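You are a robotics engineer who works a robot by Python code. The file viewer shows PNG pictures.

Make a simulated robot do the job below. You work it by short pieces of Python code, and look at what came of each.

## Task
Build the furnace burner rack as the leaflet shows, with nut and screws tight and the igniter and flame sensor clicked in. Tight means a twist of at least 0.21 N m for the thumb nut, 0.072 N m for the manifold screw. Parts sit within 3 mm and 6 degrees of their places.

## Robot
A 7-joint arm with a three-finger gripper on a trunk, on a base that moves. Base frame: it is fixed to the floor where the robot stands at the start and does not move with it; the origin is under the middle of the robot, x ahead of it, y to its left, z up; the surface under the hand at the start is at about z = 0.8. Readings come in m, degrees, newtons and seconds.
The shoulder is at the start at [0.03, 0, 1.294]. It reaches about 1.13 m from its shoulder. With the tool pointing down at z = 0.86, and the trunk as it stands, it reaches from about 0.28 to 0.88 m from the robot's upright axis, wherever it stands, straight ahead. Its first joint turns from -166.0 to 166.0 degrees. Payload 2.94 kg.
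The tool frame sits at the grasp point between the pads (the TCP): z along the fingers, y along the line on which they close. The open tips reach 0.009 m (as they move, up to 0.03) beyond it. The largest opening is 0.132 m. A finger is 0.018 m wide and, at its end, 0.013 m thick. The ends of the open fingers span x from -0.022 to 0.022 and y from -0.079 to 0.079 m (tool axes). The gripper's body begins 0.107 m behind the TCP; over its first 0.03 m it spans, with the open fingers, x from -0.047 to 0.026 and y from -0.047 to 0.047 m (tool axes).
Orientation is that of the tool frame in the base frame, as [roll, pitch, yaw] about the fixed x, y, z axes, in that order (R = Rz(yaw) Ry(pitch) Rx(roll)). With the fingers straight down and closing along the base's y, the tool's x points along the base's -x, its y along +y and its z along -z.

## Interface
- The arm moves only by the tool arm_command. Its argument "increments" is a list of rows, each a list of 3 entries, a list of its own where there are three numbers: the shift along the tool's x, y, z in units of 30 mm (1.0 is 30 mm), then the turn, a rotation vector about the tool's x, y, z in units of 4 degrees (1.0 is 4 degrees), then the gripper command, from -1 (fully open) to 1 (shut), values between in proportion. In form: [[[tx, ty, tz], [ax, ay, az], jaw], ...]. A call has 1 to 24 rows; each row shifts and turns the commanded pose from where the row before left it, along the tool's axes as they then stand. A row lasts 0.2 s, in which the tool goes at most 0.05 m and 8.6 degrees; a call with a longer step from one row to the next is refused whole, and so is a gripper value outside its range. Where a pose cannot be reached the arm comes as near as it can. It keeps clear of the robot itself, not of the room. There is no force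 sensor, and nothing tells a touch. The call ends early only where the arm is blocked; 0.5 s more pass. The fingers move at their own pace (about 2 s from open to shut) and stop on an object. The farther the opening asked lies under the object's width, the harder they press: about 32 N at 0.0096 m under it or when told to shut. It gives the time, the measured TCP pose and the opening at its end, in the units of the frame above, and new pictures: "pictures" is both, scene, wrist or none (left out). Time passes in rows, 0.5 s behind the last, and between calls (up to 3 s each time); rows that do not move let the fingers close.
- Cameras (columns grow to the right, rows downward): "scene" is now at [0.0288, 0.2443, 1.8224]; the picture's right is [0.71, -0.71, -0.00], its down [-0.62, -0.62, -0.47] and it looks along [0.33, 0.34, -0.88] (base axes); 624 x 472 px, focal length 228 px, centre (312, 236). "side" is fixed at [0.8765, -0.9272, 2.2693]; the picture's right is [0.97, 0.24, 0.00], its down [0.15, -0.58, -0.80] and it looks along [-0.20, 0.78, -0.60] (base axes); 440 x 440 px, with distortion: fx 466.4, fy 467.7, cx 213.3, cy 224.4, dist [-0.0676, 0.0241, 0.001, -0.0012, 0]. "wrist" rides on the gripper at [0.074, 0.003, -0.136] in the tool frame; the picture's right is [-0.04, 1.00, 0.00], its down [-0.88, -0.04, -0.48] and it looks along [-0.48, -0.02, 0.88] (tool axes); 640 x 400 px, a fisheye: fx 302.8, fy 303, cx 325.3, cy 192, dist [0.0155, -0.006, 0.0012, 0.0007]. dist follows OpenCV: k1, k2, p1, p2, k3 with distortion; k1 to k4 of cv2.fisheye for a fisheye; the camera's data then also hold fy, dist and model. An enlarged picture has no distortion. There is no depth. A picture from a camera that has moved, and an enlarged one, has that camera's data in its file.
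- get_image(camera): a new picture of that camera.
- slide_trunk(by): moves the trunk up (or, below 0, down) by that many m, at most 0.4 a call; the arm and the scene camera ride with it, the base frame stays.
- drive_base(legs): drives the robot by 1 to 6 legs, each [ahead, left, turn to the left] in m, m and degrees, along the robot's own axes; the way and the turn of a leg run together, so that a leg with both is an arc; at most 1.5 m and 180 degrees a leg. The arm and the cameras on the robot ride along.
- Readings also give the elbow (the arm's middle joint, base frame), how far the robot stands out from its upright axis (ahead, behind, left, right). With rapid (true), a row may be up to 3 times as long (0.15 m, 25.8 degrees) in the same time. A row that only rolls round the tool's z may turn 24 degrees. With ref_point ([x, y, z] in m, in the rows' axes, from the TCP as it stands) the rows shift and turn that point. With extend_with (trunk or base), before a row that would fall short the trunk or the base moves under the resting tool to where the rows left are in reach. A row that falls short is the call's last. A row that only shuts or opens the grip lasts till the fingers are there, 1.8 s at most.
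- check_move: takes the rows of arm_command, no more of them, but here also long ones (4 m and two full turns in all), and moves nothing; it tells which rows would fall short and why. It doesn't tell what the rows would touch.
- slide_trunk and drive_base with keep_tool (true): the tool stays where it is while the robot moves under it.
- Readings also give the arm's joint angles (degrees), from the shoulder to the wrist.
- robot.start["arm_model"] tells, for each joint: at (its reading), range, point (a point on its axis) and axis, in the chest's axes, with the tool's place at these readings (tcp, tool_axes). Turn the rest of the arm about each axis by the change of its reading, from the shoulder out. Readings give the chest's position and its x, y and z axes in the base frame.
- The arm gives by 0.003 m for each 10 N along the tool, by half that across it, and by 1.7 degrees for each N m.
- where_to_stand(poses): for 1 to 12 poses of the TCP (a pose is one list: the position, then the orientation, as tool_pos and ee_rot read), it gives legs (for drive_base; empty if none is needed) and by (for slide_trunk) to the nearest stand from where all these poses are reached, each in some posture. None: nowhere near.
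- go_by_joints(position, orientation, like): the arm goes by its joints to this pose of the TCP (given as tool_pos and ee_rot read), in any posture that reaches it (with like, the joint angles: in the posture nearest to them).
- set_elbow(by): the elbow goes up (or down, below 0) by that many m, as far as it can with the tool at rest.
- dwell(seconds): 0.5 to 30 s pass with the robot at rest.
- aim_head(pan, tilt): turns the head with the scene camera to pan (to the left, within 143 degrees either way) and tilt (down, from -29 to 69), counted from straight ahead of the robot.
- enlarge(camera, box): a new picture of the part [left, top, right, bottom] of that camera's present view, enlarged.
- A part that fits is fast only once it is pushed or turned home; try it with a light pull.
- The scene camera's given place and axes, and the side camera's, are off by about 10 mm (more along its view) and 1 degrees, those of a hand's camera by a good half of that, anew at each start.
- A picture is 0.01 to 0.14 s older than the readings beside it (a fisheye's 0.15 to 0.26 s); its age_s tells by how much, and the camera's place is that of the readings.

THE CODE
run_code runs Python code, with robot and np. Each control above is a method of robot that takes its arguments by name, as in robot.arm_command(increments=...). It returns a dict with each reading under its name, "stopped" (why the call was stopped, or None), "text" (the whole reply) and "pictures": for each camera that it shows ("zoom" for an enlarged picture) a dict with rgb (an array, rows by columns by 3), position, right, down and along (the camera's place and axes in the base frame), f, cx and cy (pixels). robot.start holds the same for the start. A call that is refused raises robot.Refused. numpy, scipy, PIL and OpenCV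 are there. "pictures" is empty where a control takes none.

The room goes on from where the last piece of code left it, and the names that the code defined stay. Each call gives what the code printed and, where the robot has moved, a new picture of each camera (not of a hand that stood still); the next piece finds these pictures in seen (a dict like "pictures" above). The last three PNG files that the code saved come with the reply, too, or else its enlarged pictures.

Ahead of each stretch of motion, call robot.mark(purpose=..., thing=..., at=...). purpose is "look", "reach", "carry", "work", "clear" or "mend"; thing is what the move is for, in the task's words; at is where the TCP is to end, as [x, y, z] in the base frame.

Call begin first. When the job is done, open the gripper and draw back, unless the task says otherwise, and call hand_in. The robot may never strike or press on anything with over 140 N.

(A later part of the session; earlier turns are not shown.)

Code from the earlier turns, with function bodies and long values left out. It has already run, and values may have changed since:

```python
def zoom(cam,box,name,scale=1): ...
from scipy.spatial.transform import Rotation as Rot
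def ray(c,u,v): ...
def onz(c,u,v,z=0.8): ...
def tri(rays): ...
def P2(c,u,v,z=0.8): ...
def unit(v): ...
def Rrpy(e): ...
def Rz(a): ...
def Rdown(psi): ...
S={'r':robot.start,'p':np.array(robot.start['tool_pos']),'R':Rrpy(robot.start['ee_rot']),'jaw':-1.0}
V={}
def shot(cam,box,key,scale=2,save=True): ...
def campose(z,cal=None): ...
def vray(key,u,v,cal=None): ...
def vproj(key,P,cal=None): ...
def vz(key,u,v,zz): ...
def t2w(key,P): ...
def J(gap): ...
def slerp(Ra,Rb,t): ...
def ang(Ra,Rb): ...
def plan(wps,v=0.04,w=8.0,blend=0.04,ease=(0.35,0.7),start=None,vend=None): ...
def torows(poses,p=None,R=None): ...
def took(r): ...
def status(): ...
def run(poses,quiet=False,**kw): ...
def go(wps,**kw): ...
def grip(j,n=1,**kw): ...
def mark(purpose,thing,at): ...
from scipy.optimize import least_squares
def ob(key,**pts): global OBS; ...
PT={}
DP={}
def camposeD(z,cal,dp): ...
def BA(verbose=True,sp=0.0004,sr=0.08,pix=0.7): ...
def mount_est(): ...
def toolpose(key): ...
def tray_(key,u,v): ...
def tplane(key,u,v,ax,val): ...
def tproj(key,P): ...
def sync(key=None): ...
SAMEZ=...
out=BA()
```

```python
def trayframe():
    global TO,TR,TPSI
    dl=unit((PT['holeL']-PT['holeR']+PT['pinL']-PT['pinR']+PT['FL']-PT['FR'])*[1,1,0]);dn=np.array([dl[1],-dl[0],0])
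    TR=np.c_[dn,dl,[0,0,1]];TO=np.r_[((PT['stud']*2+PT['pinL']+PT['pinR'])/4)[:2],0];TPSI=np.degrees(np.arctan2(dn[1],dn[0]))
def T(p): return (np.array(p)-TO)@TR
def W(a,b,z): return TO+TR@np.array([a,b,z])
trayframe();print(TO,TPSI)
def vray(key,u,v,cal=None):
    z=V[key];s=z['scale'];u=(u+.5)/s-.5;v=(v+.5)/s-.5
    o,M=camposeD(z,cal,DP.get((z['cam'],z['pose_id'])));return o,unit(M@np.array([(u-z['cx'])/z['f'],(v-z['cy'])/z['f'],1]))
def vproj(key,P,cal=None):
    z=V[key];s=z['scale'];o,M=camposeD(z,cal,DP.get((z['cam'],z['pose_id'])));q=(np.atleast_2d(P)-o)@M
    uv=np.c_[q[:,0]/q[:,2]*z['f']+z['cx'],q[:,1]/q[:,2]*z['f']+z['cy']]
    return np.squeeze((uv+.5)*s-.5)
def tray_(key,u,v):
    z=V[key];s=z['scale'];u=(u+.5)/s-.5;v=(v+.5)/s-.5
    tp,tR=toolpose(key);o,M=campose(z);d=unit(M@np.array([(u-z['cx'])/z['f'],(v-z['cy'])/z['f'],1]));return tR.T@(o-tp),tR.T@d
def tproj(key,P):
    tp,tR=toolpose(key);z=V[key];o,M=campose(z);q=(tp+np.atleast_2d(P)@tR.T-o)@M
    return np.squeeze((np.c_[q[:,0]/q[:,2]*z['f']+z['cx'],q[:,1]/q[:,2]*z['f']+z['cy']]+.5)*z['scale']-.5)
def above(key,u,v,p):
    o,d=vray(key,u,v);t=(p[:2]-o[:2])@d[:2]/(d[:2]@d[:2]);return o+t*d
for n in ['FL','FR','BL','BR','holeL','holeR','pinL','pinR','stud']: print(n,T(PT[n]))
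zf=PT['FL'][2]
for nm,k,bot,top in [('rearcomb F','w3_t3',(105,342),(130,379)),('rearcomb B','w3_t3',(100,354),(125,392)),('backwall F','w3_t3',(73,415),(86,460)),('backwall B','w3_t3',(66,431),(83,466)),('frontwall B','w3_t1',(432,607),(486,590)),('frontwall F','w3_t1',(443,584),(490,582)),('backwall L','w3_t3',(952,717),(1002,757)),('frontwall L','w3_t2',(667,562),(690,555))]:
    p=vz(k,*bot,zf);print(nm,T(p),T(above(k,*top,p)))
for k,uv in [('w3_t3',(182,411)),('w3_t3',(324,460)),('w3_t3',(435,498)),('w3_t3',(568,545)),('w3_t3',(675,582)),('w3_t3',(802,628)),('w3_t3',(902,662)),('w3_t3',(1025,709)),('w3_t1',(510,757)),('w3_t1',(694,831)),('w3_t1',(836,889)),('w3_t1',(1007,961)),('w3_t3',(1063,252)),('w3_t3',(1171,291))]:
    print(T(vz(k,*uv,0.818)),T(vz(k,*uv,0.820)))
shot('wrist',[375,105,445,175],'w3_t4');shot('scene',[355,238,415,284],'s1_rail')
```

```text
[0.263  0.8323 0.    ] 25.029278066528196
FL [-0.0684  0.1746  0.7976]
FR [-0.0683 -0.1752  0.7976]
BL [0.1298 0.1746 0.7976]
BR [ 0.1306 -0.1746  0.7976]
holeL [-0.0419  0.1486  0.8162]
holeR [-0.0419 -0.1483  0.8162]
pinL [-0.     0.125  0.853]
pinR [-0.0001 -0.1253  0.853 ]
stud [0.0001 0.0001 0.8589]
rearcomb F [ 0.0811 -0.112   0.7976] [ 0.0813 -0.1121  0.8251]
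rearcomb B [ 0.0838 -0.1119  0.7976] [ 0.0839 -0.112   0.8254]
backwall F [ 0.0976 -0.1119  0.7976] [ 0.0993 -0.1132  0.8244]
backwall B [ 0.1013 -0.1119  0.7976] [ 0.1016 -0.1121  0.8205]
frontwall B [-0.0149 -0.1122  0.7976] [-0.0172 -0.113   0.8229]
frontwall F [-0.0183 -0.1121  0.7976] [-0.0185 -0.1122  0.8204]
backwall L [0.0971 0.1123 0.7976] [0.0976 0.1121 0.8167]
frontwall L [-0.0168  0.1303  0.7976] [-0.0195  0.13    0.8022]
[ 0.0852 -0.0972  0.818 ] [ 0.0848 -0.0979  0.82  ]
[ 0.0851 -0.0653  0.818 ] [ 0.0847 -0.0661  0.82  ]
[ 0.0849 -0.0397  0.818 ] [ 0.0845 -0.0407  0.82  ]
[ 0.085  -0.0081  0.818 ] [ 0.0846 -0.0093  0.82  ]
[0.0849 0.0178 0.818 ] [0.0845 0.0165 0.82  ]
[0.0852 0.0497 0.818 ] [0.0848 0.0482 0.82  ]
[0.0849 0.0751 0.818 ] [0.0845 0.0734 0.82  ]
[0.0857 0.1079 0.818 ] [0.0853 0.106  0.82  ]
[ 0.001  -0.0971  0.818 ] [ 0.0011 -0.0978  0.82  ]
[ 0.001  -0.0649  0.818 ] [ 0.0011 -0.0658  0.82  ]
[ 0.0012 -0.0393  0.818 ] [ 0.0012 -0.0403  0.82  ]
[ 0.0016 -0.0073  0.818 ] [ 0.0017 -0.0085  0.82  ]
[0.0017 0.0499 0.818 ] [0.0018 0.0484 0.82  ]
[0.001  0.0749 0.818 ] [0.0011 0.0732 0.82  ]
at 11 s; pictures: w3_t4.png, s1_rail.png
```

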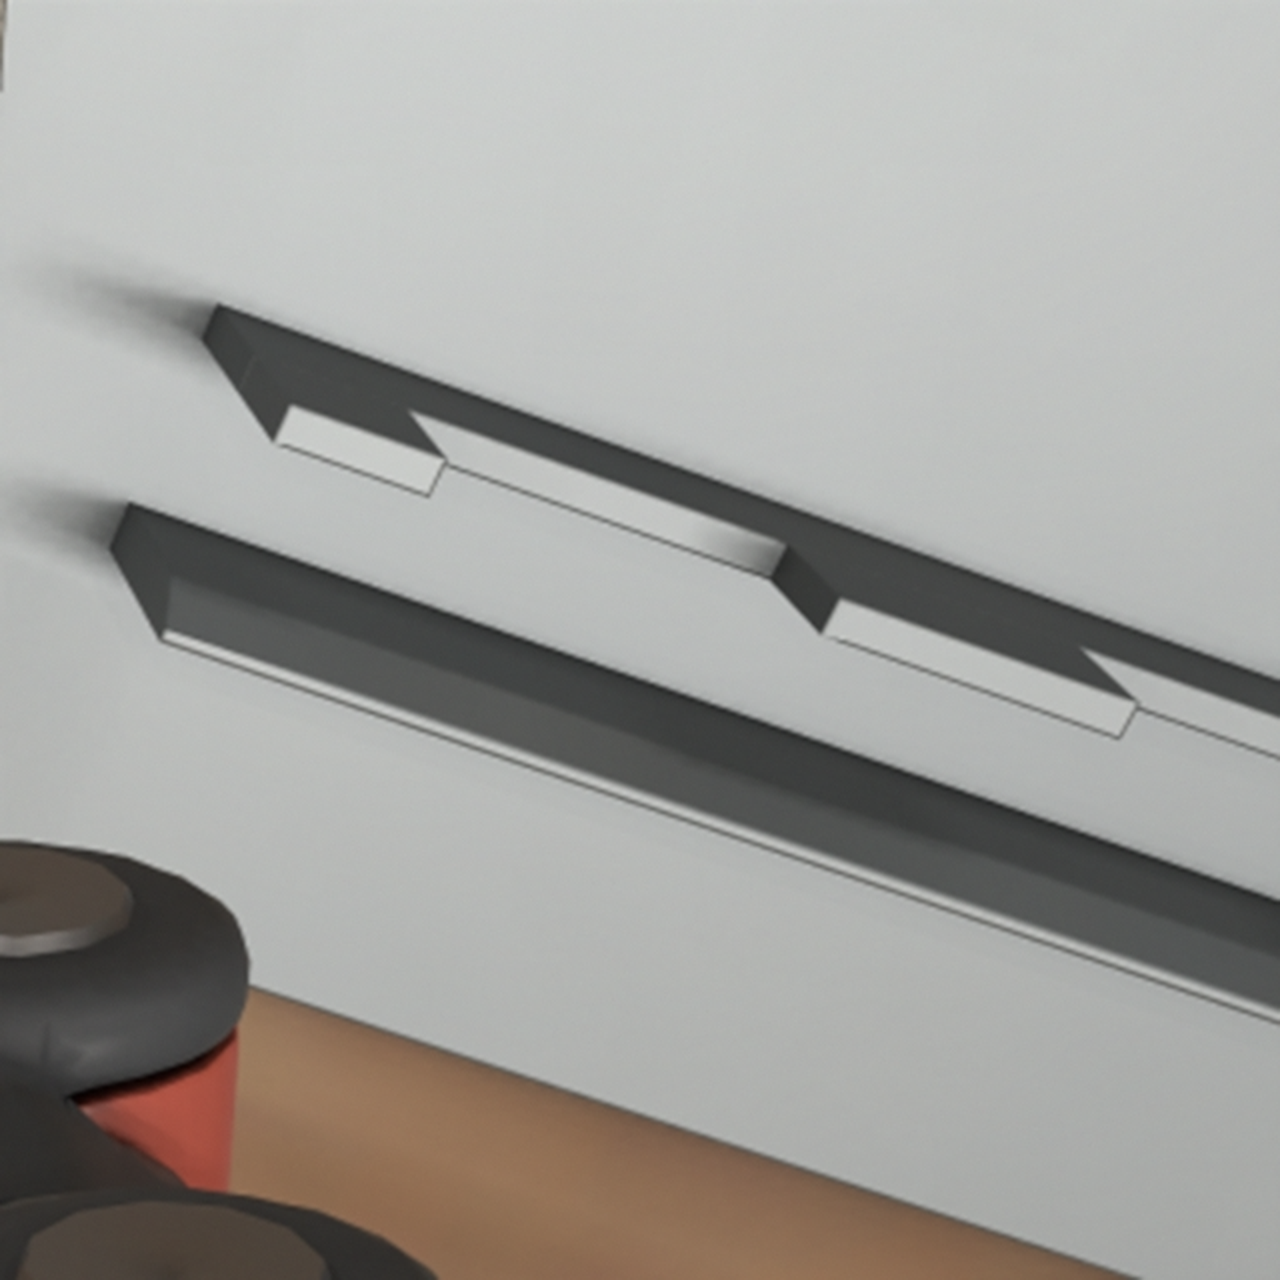

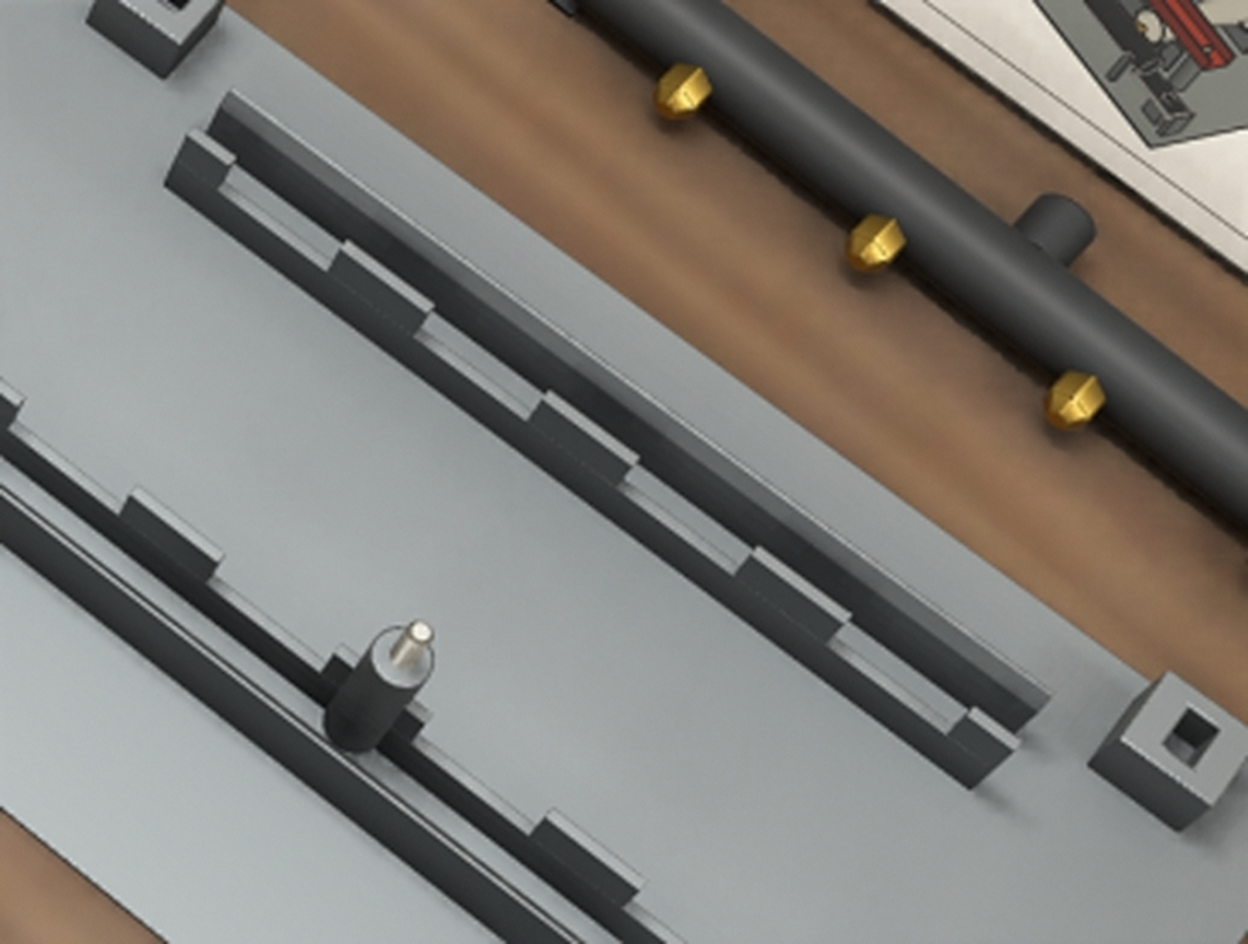

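```python
def onax(key,u,v,ax,val):
    o,d=vray(key,u,v);o=T(o);d=d@TR;return o+d*(val-o[ax])/d[ax]
print(onax('w3_t4',410,411,1,-0.0997),onax('w3_t4',447,459,1,-0.0997),onax('w3_t4',788,545,1,-0.0683),onax('w3_t4',839,598,1,-0.0683))
print(onax('s1_rail',732,575,0,0.0811),onax('s1_rail',750,556,0,0.0811),onax('s1_rail',529,833,0,-0.003),onax('s1_rail',545,819,0,-0.003))
shot('wrist',[230,20,420,260],'w3_b4')
def inhand(key,wings,z0=0.022):
    # wings: 4 picks (end -y, end +y, inner -y, inner +y); returns centre of wing end, axis (tool frame), roll
    L=np.array([[0,-.02675,0],[0,.02675,0],[-.0266,-.02675,0],[-.0266,.02675,0]])
    def f(x):
        R=Rot.from_rotvec(x[3:]).as_matrix();return np.r_[(tproj(key,x[:3]+L@R.T)-np.array(wings)).ravel()/1.5,x[4]/0.02]
    s=least_squares(f,np.r_[0.057,0,z0,0,0,0],x_scale=1e-2);return s.x[:3],np.degrees(s.x[3:]),s.fun
print(inhand('w2_b4',[(354,373),(884,360),(384,630),(872,620)]))
for l,r_ in [((473,369),(765,363)),((530,1060),(752,1055))]:
    A=tplane('w2_b4',*l,2,0.0225);B=tplane('w2_b4',*r_,2,0.0225);print((A+B)/2,np.linalg.norm(A-B))
```

```text
[ 0.0811 -0.0997  0.8131] [ 0.0811 -0.0997  0.8253] [ 0.0812 -0.0683  0.8128] [ 0.0812 -0.0683  0.8256]
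[ 0.0811 -0.0437  0.8119] [ 0.0811 -0.044   0.8244] [-0.003  -0.0435  0.8174] [-0.003  -0.0441  0.8286]
(array([ 0.0581, -0.0005,  0.0217]), array([-1.4225,  0.1595,  0.5105]), array([ 0.1161,  0.065 ,  0.3118, -0.4978,  0.1366,  0.1365, -0.5997,  0.3377,  0.1392]))
[ 0.058  -0.0004  0.0225] 0.02958619680677507
[-0.0256 -0.0013  0.0225] 0.028750849019207717
at 11 s; pictures: w3_b4.png
```

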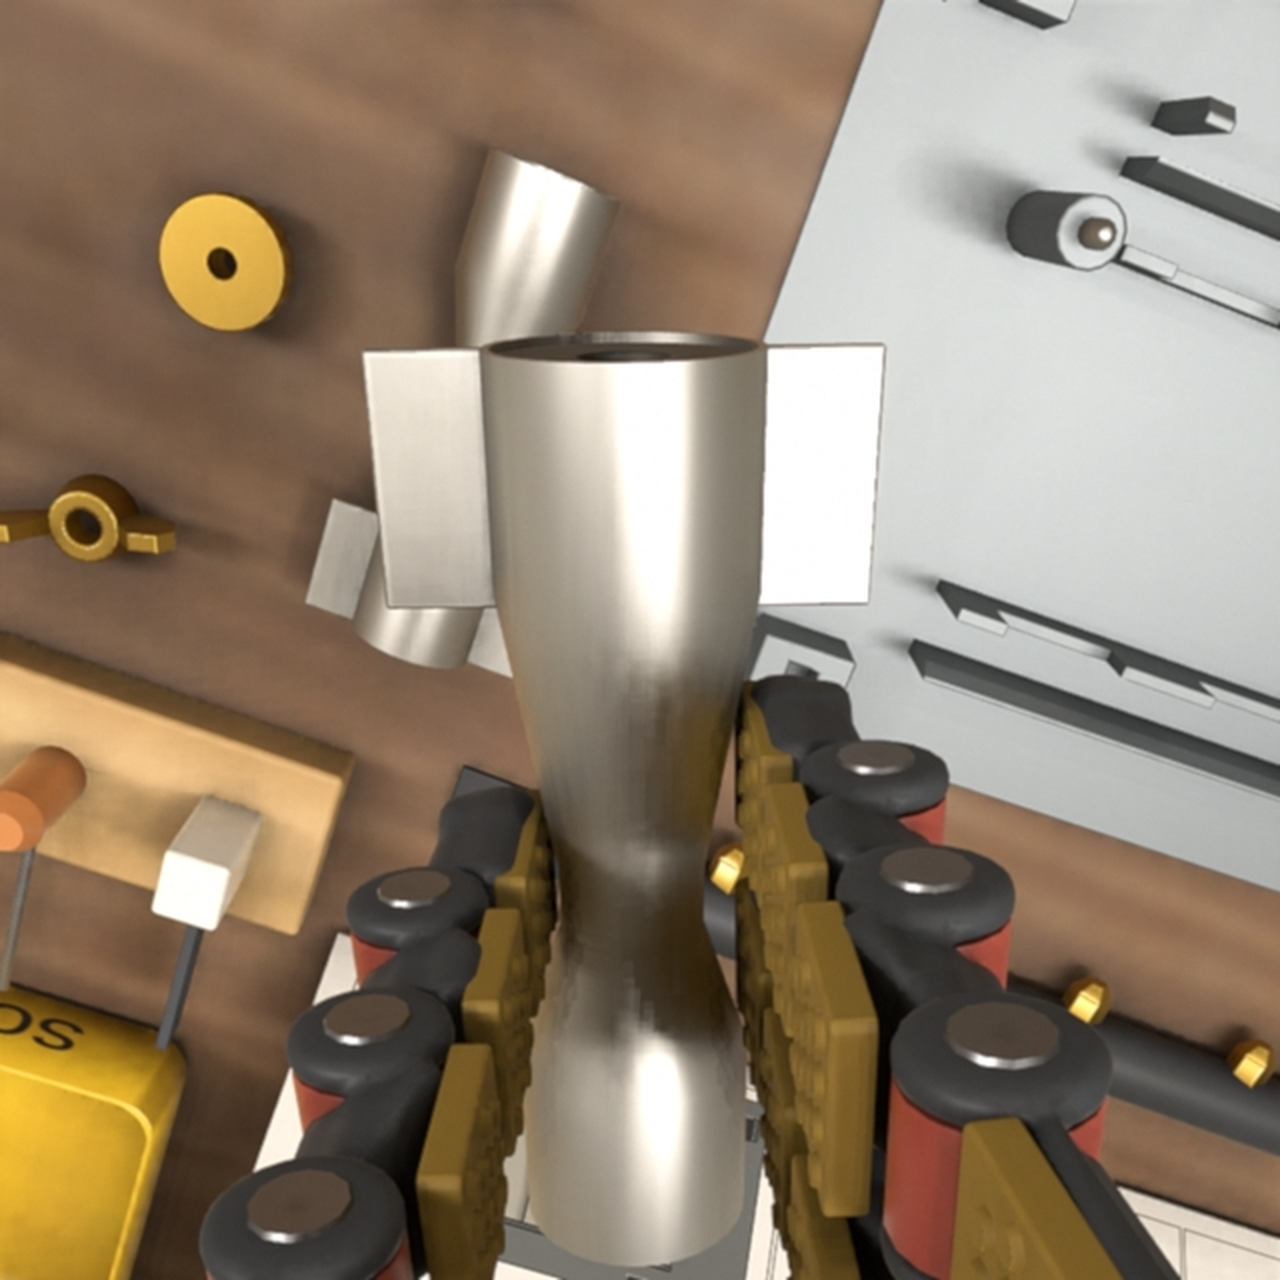

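```python
e,rv,f=inhand('w3_b4',[(363,352),(885,344),(388,606),(868,603)]);print(e,rv,f)
A=tplane('w3_b4',529,1180,2,0.0225);B=tplane('w3_b4',744,1180,2,0.0225);print((A+B)/2,np.linalg.norm(A-B))
m=(A+B)/2;yaw=np.degrees(np.arctan2(e[1]-m[1],e[0]-m[0]));print('yaw in tool',yaw)
Rb=Rz(yaw);cb=e-Rb@np.array([0.055,0,0])   # burner centre in tool frame; burner x points to the winged end
def place(Rw,pw,Rt,pt):
    R=Rw@Rt.T;return pw-R@pt,R
pT,RT=place(Rdown(TPSI+180),W(0.0413,0.084,0.8129+0.0148),Rb,cb);print(pT,T(pT))
mark('carry','burner',pT)
mid=(S['p']+pT)/2;mid[2]=0.985
P=plan([(mid,Rdown(125),None),(pT+[0,0,0.075],RT,None),(pT+[0,0,0.035],None,None)],w=8.4,v=0.03,blend=0.02)
print(len(P))
print(robot.check_move(increments=torows(P[:24]))['text'])
```

```text
[ 0.0594 -0.0001  0.0252] [-1.5073  0.1096  1.2309] [-0.2274 -0.557  -0.334   0.3131  0.3832  0.3397  0.2289 -0.0775  0.0957]
[-0.0455 -0.0026  0.0225] 0.02927668733981899
yaw in tool 1.3704387495957635
[0.2616 0.9227 0.8529] [0.0369 0.0825 0.8529]
22
every row is in reach
at 11 s; pictures: scene, wrist, side
```

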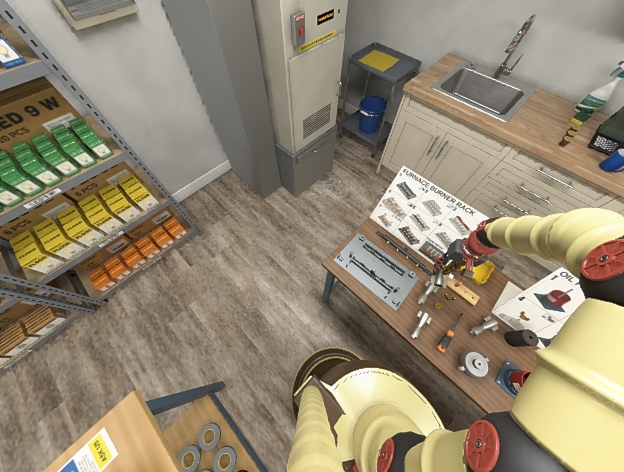

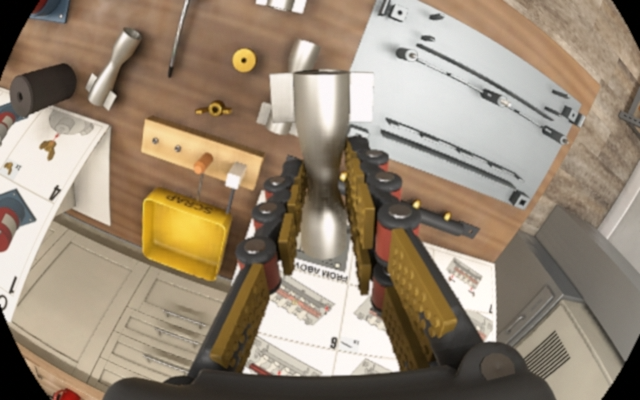

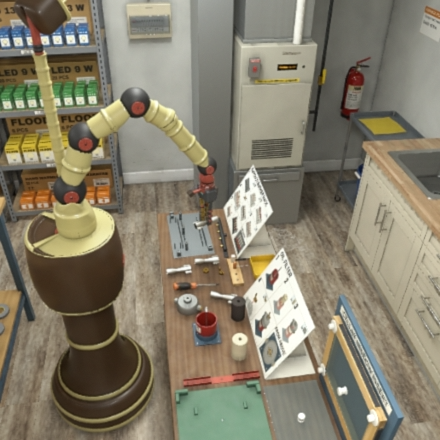

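```python
run(P+[P[-1]])
shot('wrist',[230,20,420,260],'w4_b4');shot('wrist',[60,60,290,290],'w4_l');shot('wrist',[340,60,560,280],'w4_r')
print(toolpose('w4_b4')[0]-S['p'])
```

```text
23 rows
t 15.5 pos [0.2619, 0.923, 0.8887] rot [-179.7, -0.1, 26.4] gap 0.0233 j [-39.3, 40.4, 30.7, 78.7, 0.5, 29.6, -146.3] stop None
  meas-cmd mm [0.3429 0.3321 0.8433] deg [0.3132 0.0438 0.0005] base [-0.0706, 0.3687, 20.9] chest z 1.2932
[0.0026 0.0017 0.0002]
at 16 s; pictures: scene, wrist, side, w4_b4.png, w4_l.png, w4_r.png
```

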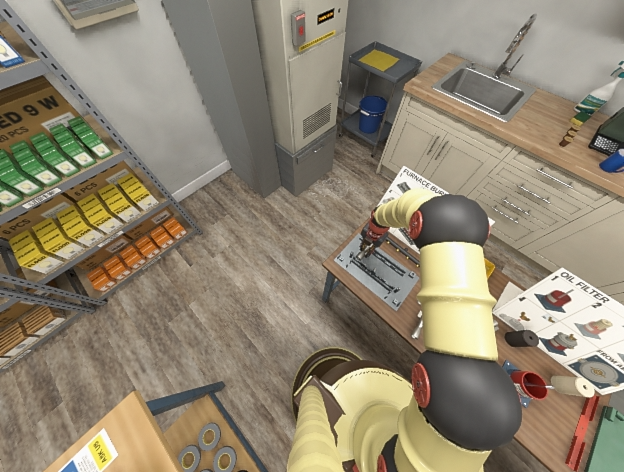

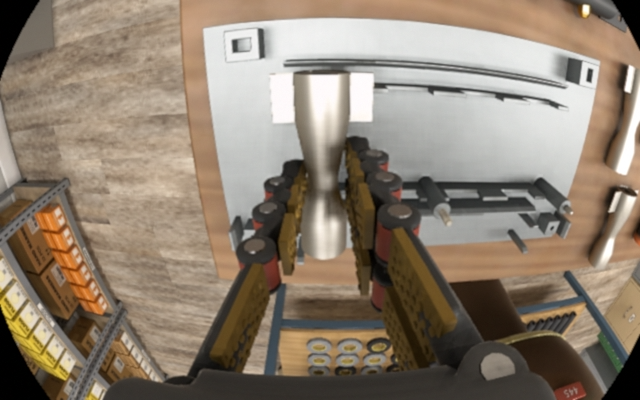

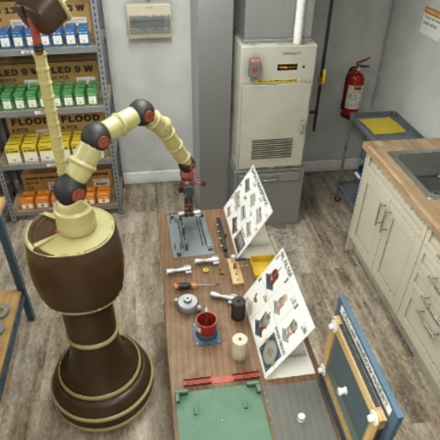

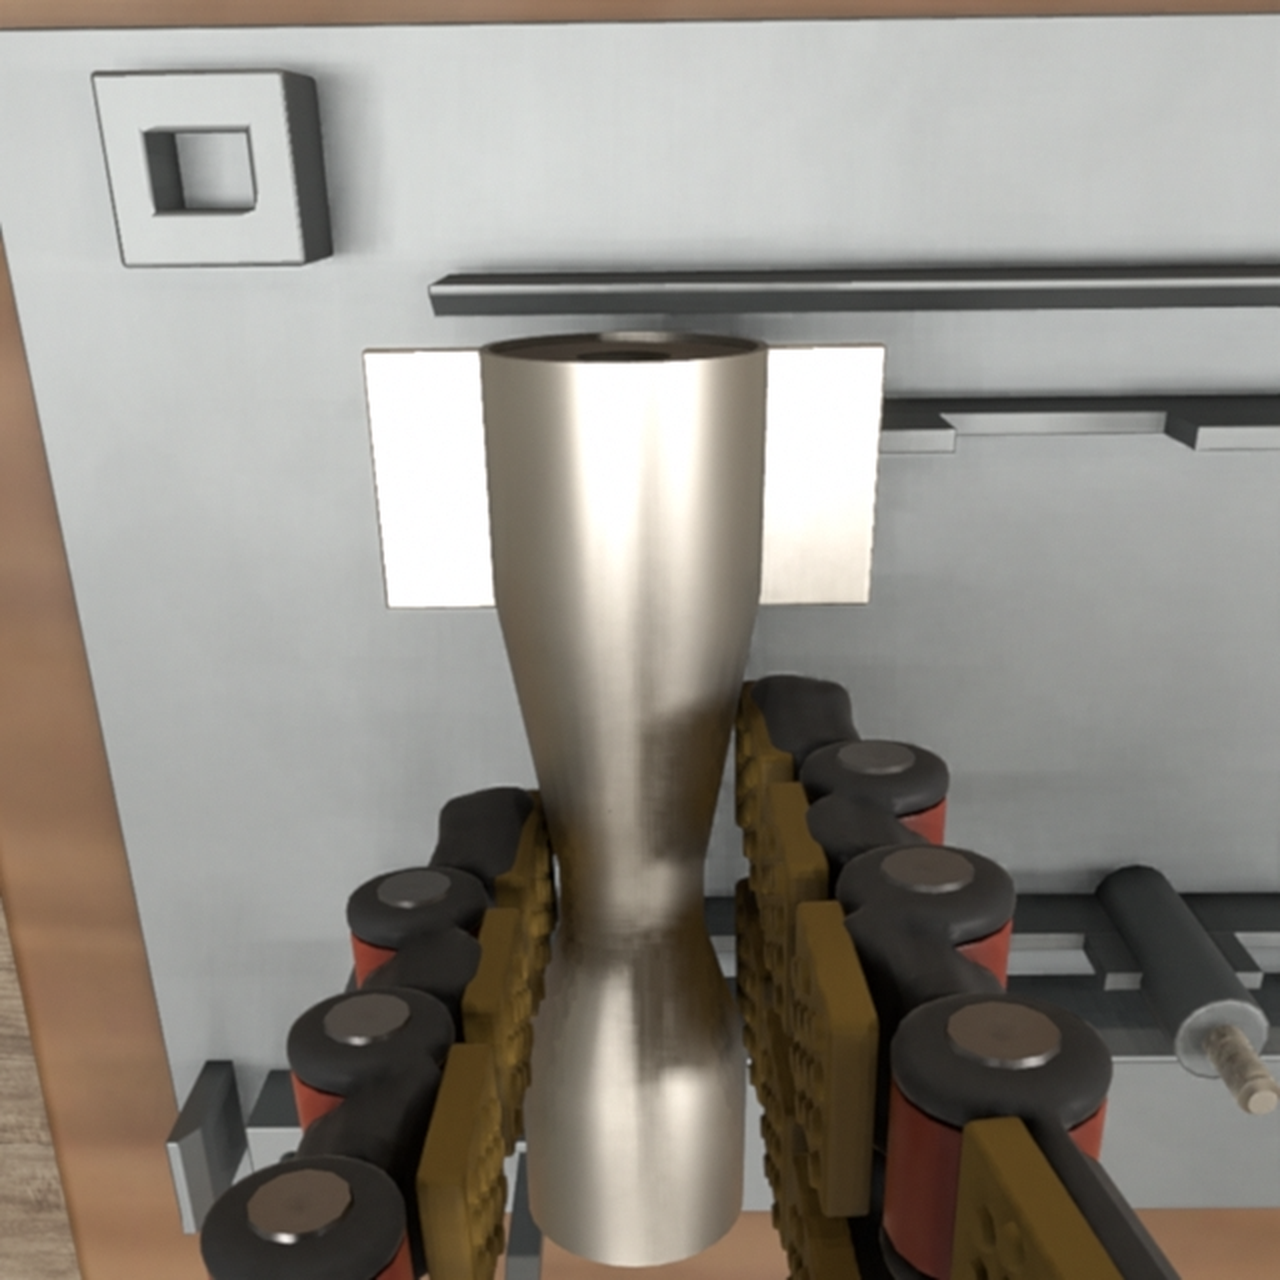

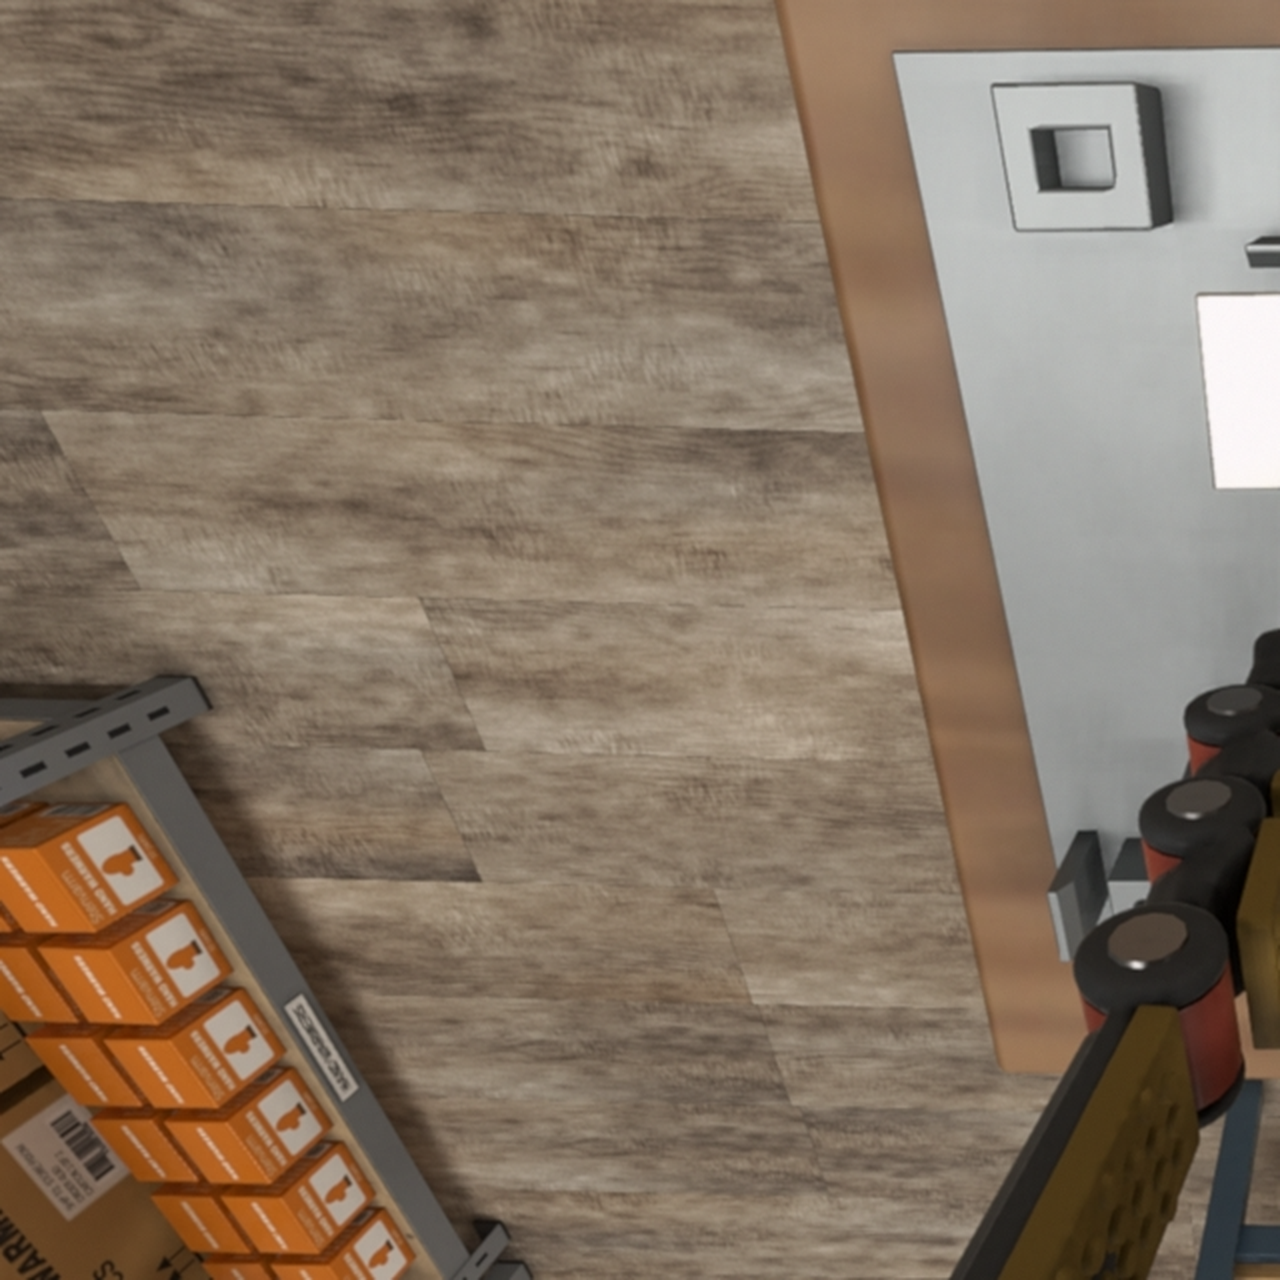

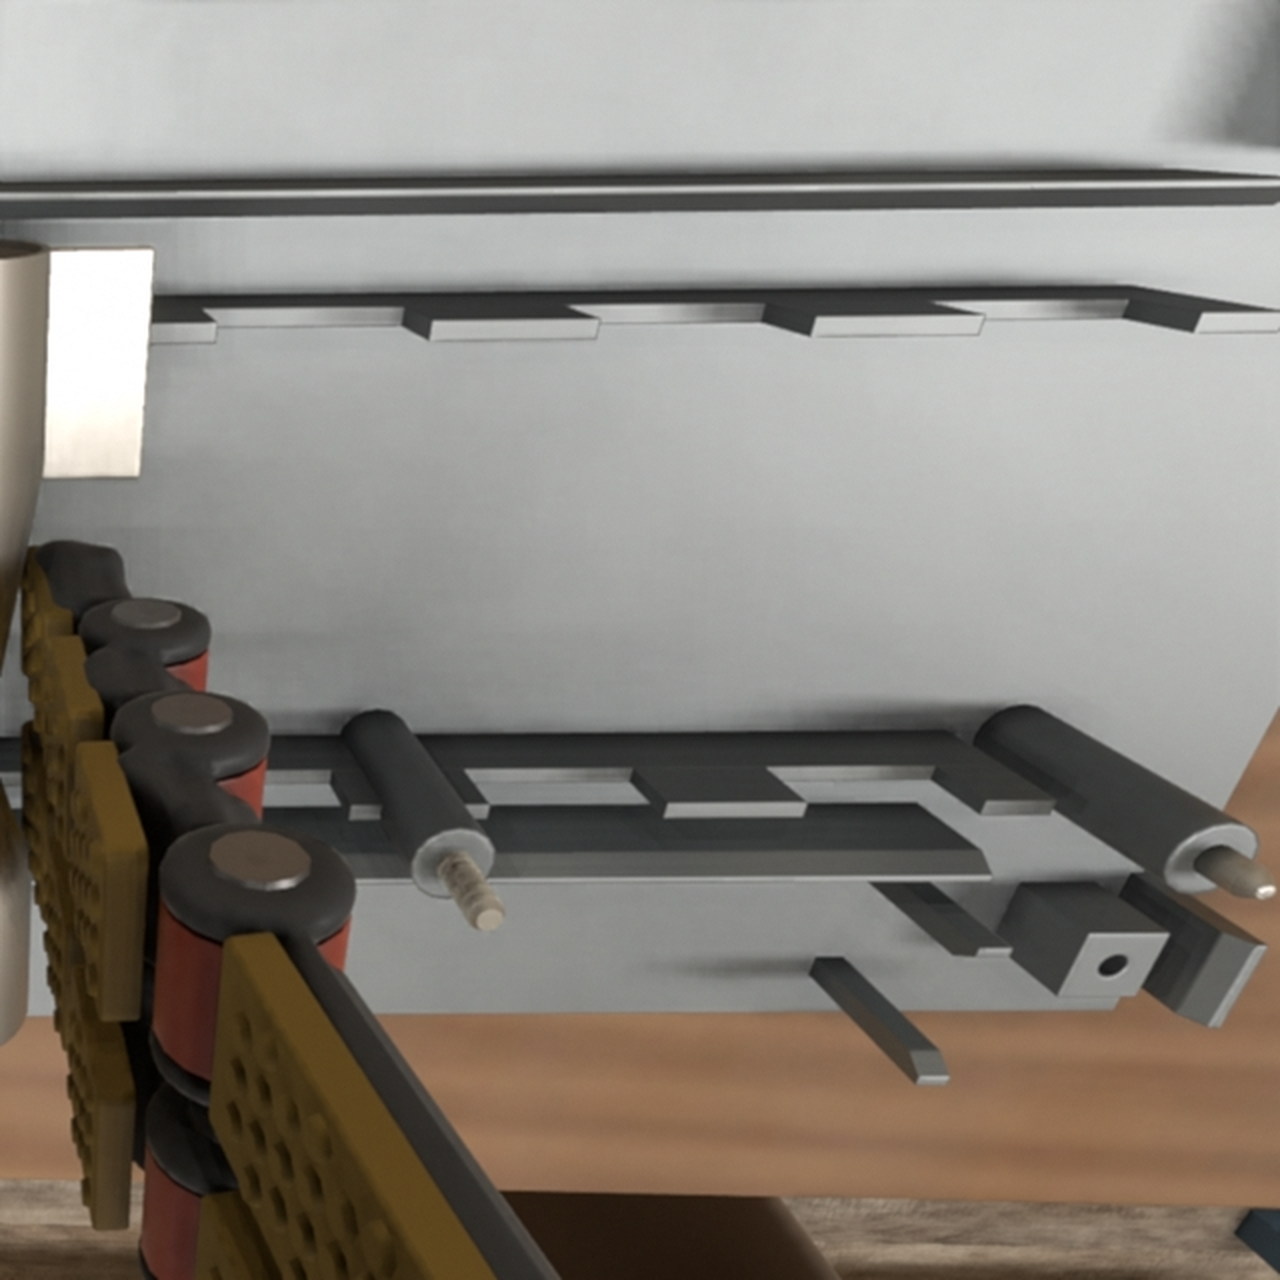

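```python
ob('w4_l',BL=(892,52))
ob('w4_r',stud=(488,919),pinR=(1270,891),holeR=(1113,965),FR=(1114,1009))
ob('w4_b4',stud=(1260,1100),sockL=(199,170),sockL1=(92,73),sockL2=(280,71),sockL3=(303,265),sockL4=(124,266))
ob('w3_t3',sockL1=(1074,902),sockL2=(989,878),sockL3=(1045,803),sockL4=(1130,831))
ob('s1_tray',sockL1=(449,74),sockL2=(490,103),sockL3=(462,136),sockL4=(420,106),sockL=(456,100))
done=set()
for k,z in V.items():
    if z['cam']=='wrist' and z['pose_id'] not in done:
        done.add(z['pose_id']);o,M=campose(z,np.zeros(6));print(z['pose_id'],(z['tR'].T@(o-z['tp']))*1e3,Rot.from_matrix(z['tR'].T@M).as_euler('xyz',degrees=True))
shot('wrist',[520,20,640,130],'w4_sockR');shot('scene',[324,215,432,314],'s2_tray')
```

```text
0 [  73.9753    3.8626 -136.0496] [-28.538    0.0823  92.454 ]
1 [  73.7841    2.8332 -136.3635] [-28.3855  -0.0221  92.5977]
2 [  71.9645    3.8898 -135.1618] [-28.4527  -0.1159  92.4587]
4 [  73.0178    3.3777 -135.8728] [-28.516   -0.0011  92.5113]
5 [  75.7377    3.278  -135.287 ] [-28.4155  -0.0507  92.4616]
at 16 s; pictures: w4_sockR.png, s2_tray.png
```

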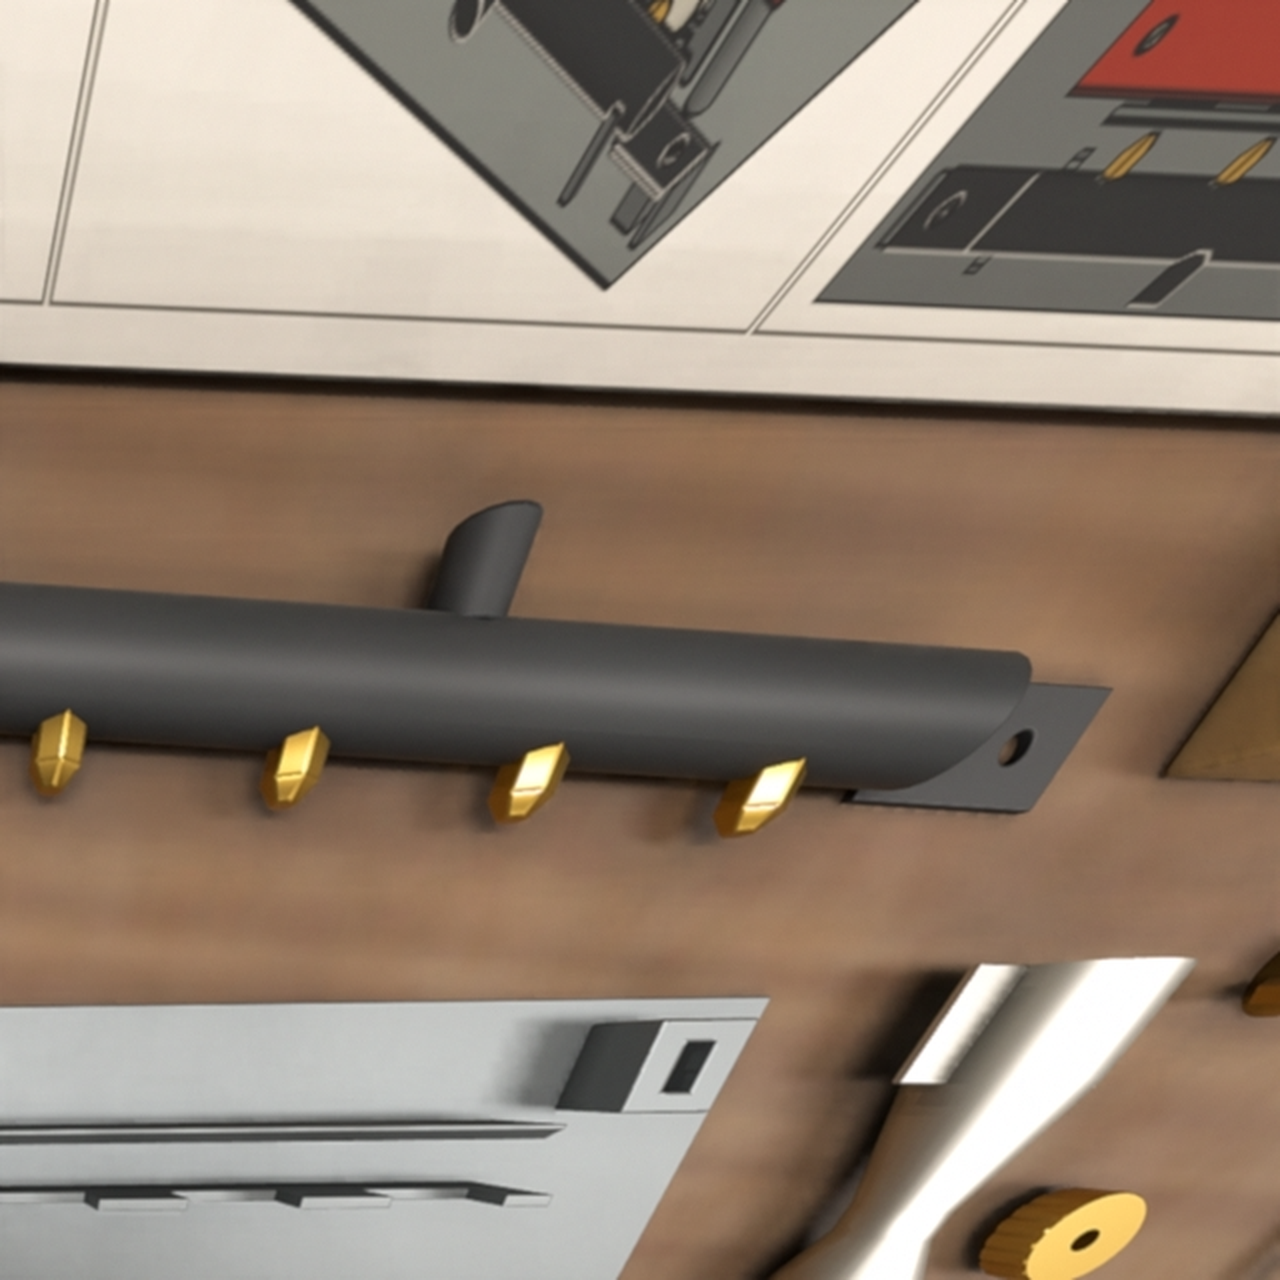

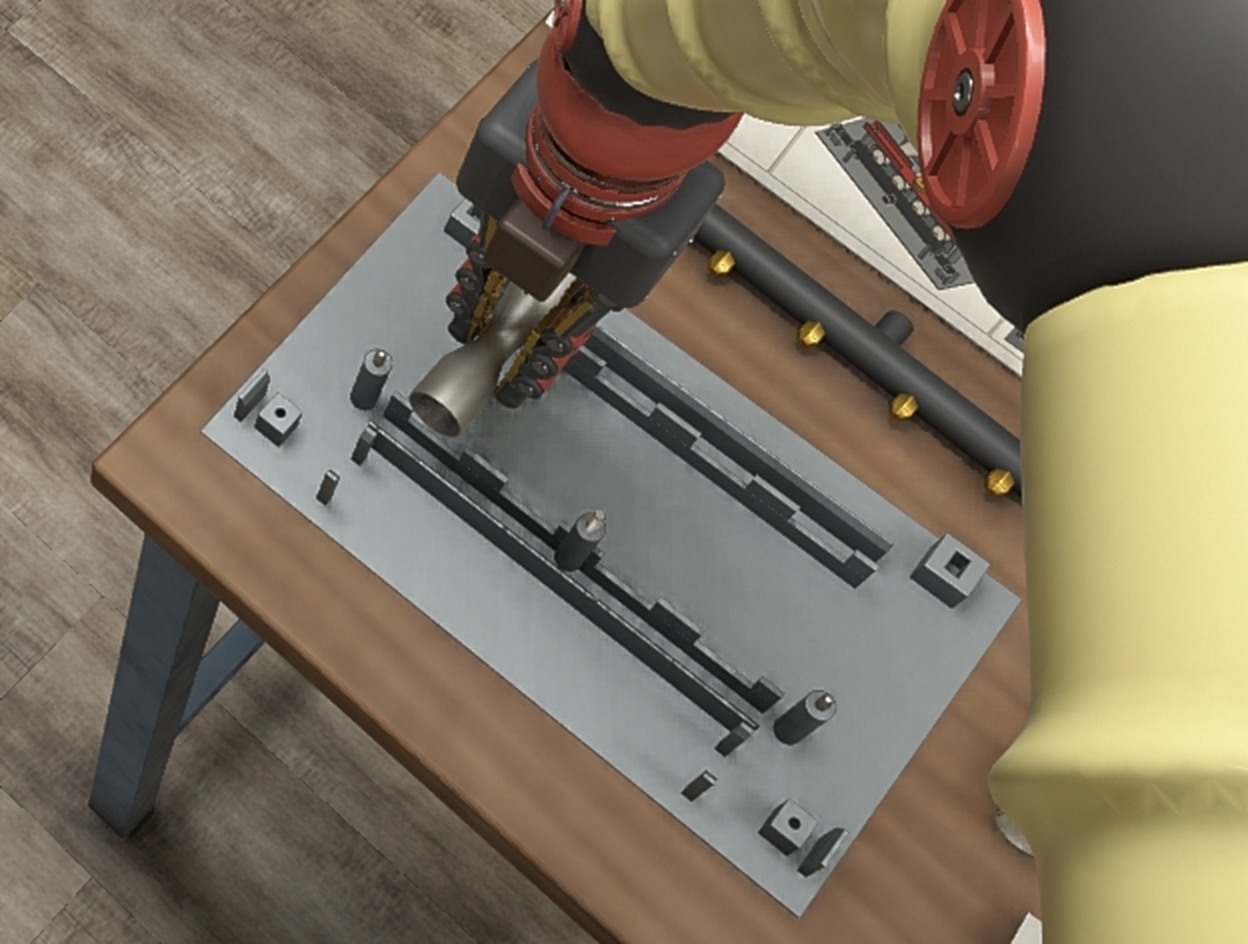

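```python
ob('w4_sockR',BR=(769,998),manR=(1015,747),nut=(1085,1240))
ob('s2_tray',FL=(201,431),FR=(801,916),BR=(1020,599),BL=(440,174),holeL=(281,412),holeR=(795,823),stud=(600,514),pinR=(827,699),pinL=(381,354))
SAMEZ+=[['sockL1','sockL2','sockL3','sockL4','sockL']]
MOUNT=mount_est();print(MOUNT[0])
out=BA(sp=0.0008);trayframe();print(TO,TPSI)
for n in ['FL','FR','BL','BR','holeL','holeR','pinL','pinR','stud','sockL','sockL1','sockL2','sockL3','sockL4']: print(n,T(PT[n]),out[n][1])
done=set()
for k,z in V.items():
    if z['cam']=='wrist' and z['pose_id'] not in done:
        done.add(z['pose_id']);tp,tR=toolpose(k);print(z['pose_id'],'read - true',(z['tp']-tp-DP[('wrist',z['pose_id'])][:3])*1e3)
```

```text
[ 0.0737  0.0034 -0.1357]
s0_3 rms 0.41 []
s0_4 rms 0.34 []
s0_5 rms 0.41 []
s0_7 rms 0.20 []
s1_parts rms 0.35 []
s1_parts2 rms 0.26 []
s1_tray rms 0.48 [('sockL', [0.2, 2.9])]
s2_tray rms 0.35 []
w0_b4 rms 0.30 []
w0_bar1 rms 0.19 []
w0_bar2 rms 0.09 []
w0_blue rms 0.32 []
w1_b4 rms 0.14 []
w1_bar rms 0.16 []
w1_blue rms 0.21 []
w2_bar rms 0.12 []
w2_blue rms 0.20 []
w3_b3 rms 0.35 []
w3_block rms 0.33 []
w3_nut rms 0.23 []
w3_t1 rms 0.19 []
w3_t2 rms 0.25 []
w3_t3 rms 0.78 [('sockL1', [-3.6, 1.9])]
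w4_b4 rms 0.38 []
w4_l rms 0.20 []
w4_r rms 0.35 []
w4_sockR rms 0.14 []
wrist [-1.7131 -3.7009  1.2764] [-0.2626  0.3511 -0.3062] +- [0.417 0.445 0.836] [0.0828 0.0786 0.0844]
scene [-5.6132 -7.1226 13.9162] [-0.0868 -0.046  -1.0287] +- [1.445  1.9982 1.3784] [0.1047 0.0886 0.0898]
side [-0. -0.  0.] [0. 0. 0.] +- [ 8.  8. 15.] [0.9 0.9 0.9]
('scene', 0) [-0.2214  0.2339  0.1745] [-0.0134  0.0176  0.0236]
('scene', 4) [ 0.3201 -0.0258 -0.2129] [ 0.0087 -0.0099 -0.0215]
('scene', 5) [-0.0442 -0.0215  0.0368] [ 0.0082 -0.0042  0.0044]
('wrist', 0) [ 0.0101 -0.709   0.3361] [-0.0205 -0.0065 -0.0181]
('wrist', 1) [ 0.1156  1.7628 -1.3055] [ 0.0157 -0.0312  0.0566]
('wrist', 2) [-0.397   0.1071 -0.1871] [-0.005  -0.0107  0.0053]
('wrist', 4) [ 0.693  -0.5805 -0.0722] [-0.0367  0.0095 -0.0918]
('wrist', 5) [-0.5451  0.3352  0.7879] [-0.0349 -0.0076  0.0348]
[0.2644 0.8318 0.    ] 24.990458810520952
FL [-0.0684  0.1745  0.7982] [0.9121 0.9084 1.1395]
FR [-0.0683 -0.1749  0.7982] [0.5832 0.5658 1.1266]
BL [0.1305 0.1743 0.7982] [0.9049 0.9207 1.1458]
BR [ 0.1304 -0.1744  0.7982] [0.6747 0.6226 1.1336]
holeL [-0.0419  0.1482  0.8171] [0.8679 0.8781 1.126 ]
holeR [-0.042  -0.1482  0.817 ] [0.5836 0.568  1.1061]
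pinL [-0.      0.1249  0.8536] [0.8276 0.8403 1.0904]
pinR [-0.     -0.1253  0.8536] [0.5855 0.5718 1.066 ]
stud [0.     0.0002 0.8594] [0.6705 0.6352 1.0465]
sockL [0.114  0.1398 0.8186] [0.8511 0.84   1.198 ]
sockL1 [0.1243 0.1513 0.8185] [0.8704 0.8703 1.2033]
sockL2 [0.1244 0.1283 0.8185] [0.8376 0.8257 1.1968]
sockL3 [0.1032 0.128  0.8184] [0.8411 0.8127 1.1992]
sockL4 [0.1032 0.1511 0.8184] [0.8667 0.855  1.2003]
0 read - true [ 0.0741  0.0015 -0.7361]
1 read - true [-0.1769 -0.9778  0.7863]
2 read - true [-1.0332 -1.0685  0.7851]
4 read - true [-1.2873  0.0303 -0.1223]
5 read - true [-1.2974 -1.4646 -0.2736]
at 16 s; pictures: none, as the robot has not moved
```

```python
def truetool(key):
    z=V[key];tp,tR=toolpose(key);o0,M0=campose(z);o,M=camposeD(z,None,DP.get((z['cam'],z['pose_id'])))
    Rc=M@M0.T;return o+Rc@(tp-o0),Rc@tR
def fitburner(x0p,R0,wings,bells=(),rim=(),sil=()):
    # burner frame: origin centre, x to the winged end, y across, z down.  wings: (key,[(sy,inner,u,v)...])
    def f(x):
        R=Rot.from_rotvec(x[3:]).as_matrix()@R0;p=x[:3];E=[]
        for key,lst in wings:
            for sy,inner,u,v in lst: E+=list((vproj(key,p+R@np.array([0.055-0.0266*inner,sy*0.02675,0]))-(u,v))/1.5)
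        for key,u,v in bells: E+=list((vproj(key,p+R@np.array([-0.055,0,0]))-(u,v))/1.5)
        for key,u,v in rim:
            c=p+R@np.array([-0.055,0,0]);o,d=vray(key,u,v);q=o+d*((c-o)@R[:,0])/(d@R[:,0]);E.append((np.linalg.norm(q-c)-0.0147)/0.0003)
        for key,u,v in sil:
            o,d=vray(key,u,v);n=unit(np.cross(d,R[:,0]));E.append((abs((p-o)@n)-0.0147)/0.0002)
        return np.array(E)
    s=least_squares(f,np.r_[x0p,0,0,0],x_scale=1e-2);R=Rot.from_rotvec(s.x[3:]).as_matrix()@R0
    print('resid',np.round(s.fun,1));return s.x[:3],R
pb,Rbw=fitburner(W(.0413,.084,.865),Rdown(TPSI+180),[('w4_b4',[(-1,0,363,351),(1,0,885,345),(-1,1,387,607),(1,1,868,603)])],[('s2_tray',436,413)],[('w4_b4',636,1266)],[('w4_b4',529,1180),('w4_b4',744,1180),('w4_b4',482,355),('w4_b4',767,352)])
print(T(pb),np.degrees(Rot.from_matrix(TR.T@Rbw@Rdown(180).T).as_rotvec()))
tp,tR=truetool('w4_b4');print('tool true-cmd',(tp-S['p'])*1e3,np.degrees(Rot.from_matrix(tR@S['R'].T).as_rotvec()),'burner in tool',tR.T@(pb-tp))
```

```text
resid [-0.  -0.2  0.2 -0.   0.6  0.1 -0.  -0.5 -0.8  0.8 -0.6  0.7  0.9 -1.  -0.4]
[0.0425 0.0862 0.8638] [ 0.1209 -0.4297  0.0062]
tool true-cmd [1.6771 1.6735 1.127 ] [0.3236 0.006  0.0703] burner in tool [ 0.0045 -0.0016  0.0252]
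at 16 s; pictures: none, as the robot has not moved
```

```python
ZB=0.8283
d=W(0.0413,0.084,ZB)-pb;p1=S['p']+d
go([(p1+[0,0,0.02],None,None),(p1,None,None)],v=0.009,blend=0.005)
shot('wrist',[230,20,420,260],'w5_b4');shot('scene',[335,235,395,280],'s3_b')
```

```text
6 rows
t 16.9 pos [0.2615, 0.9201, 0.8543] rot [-179.7, -0.2, 26.3] gap 0.0233 j [-39.2, 43.7, 31.5, 76.9, 0.4, 27.2, -146.3] stop None
  meas-cmd mm [ 0.1415 -0.0642  1.9196] deg [ 0.3576 -0.0461 -0.0992] base [-0.0706, 0.3687, 20.9] chest z 1.2933
at 17 s; pictures: scene, wrist, side, w5_b4.png, s3_b.png
```

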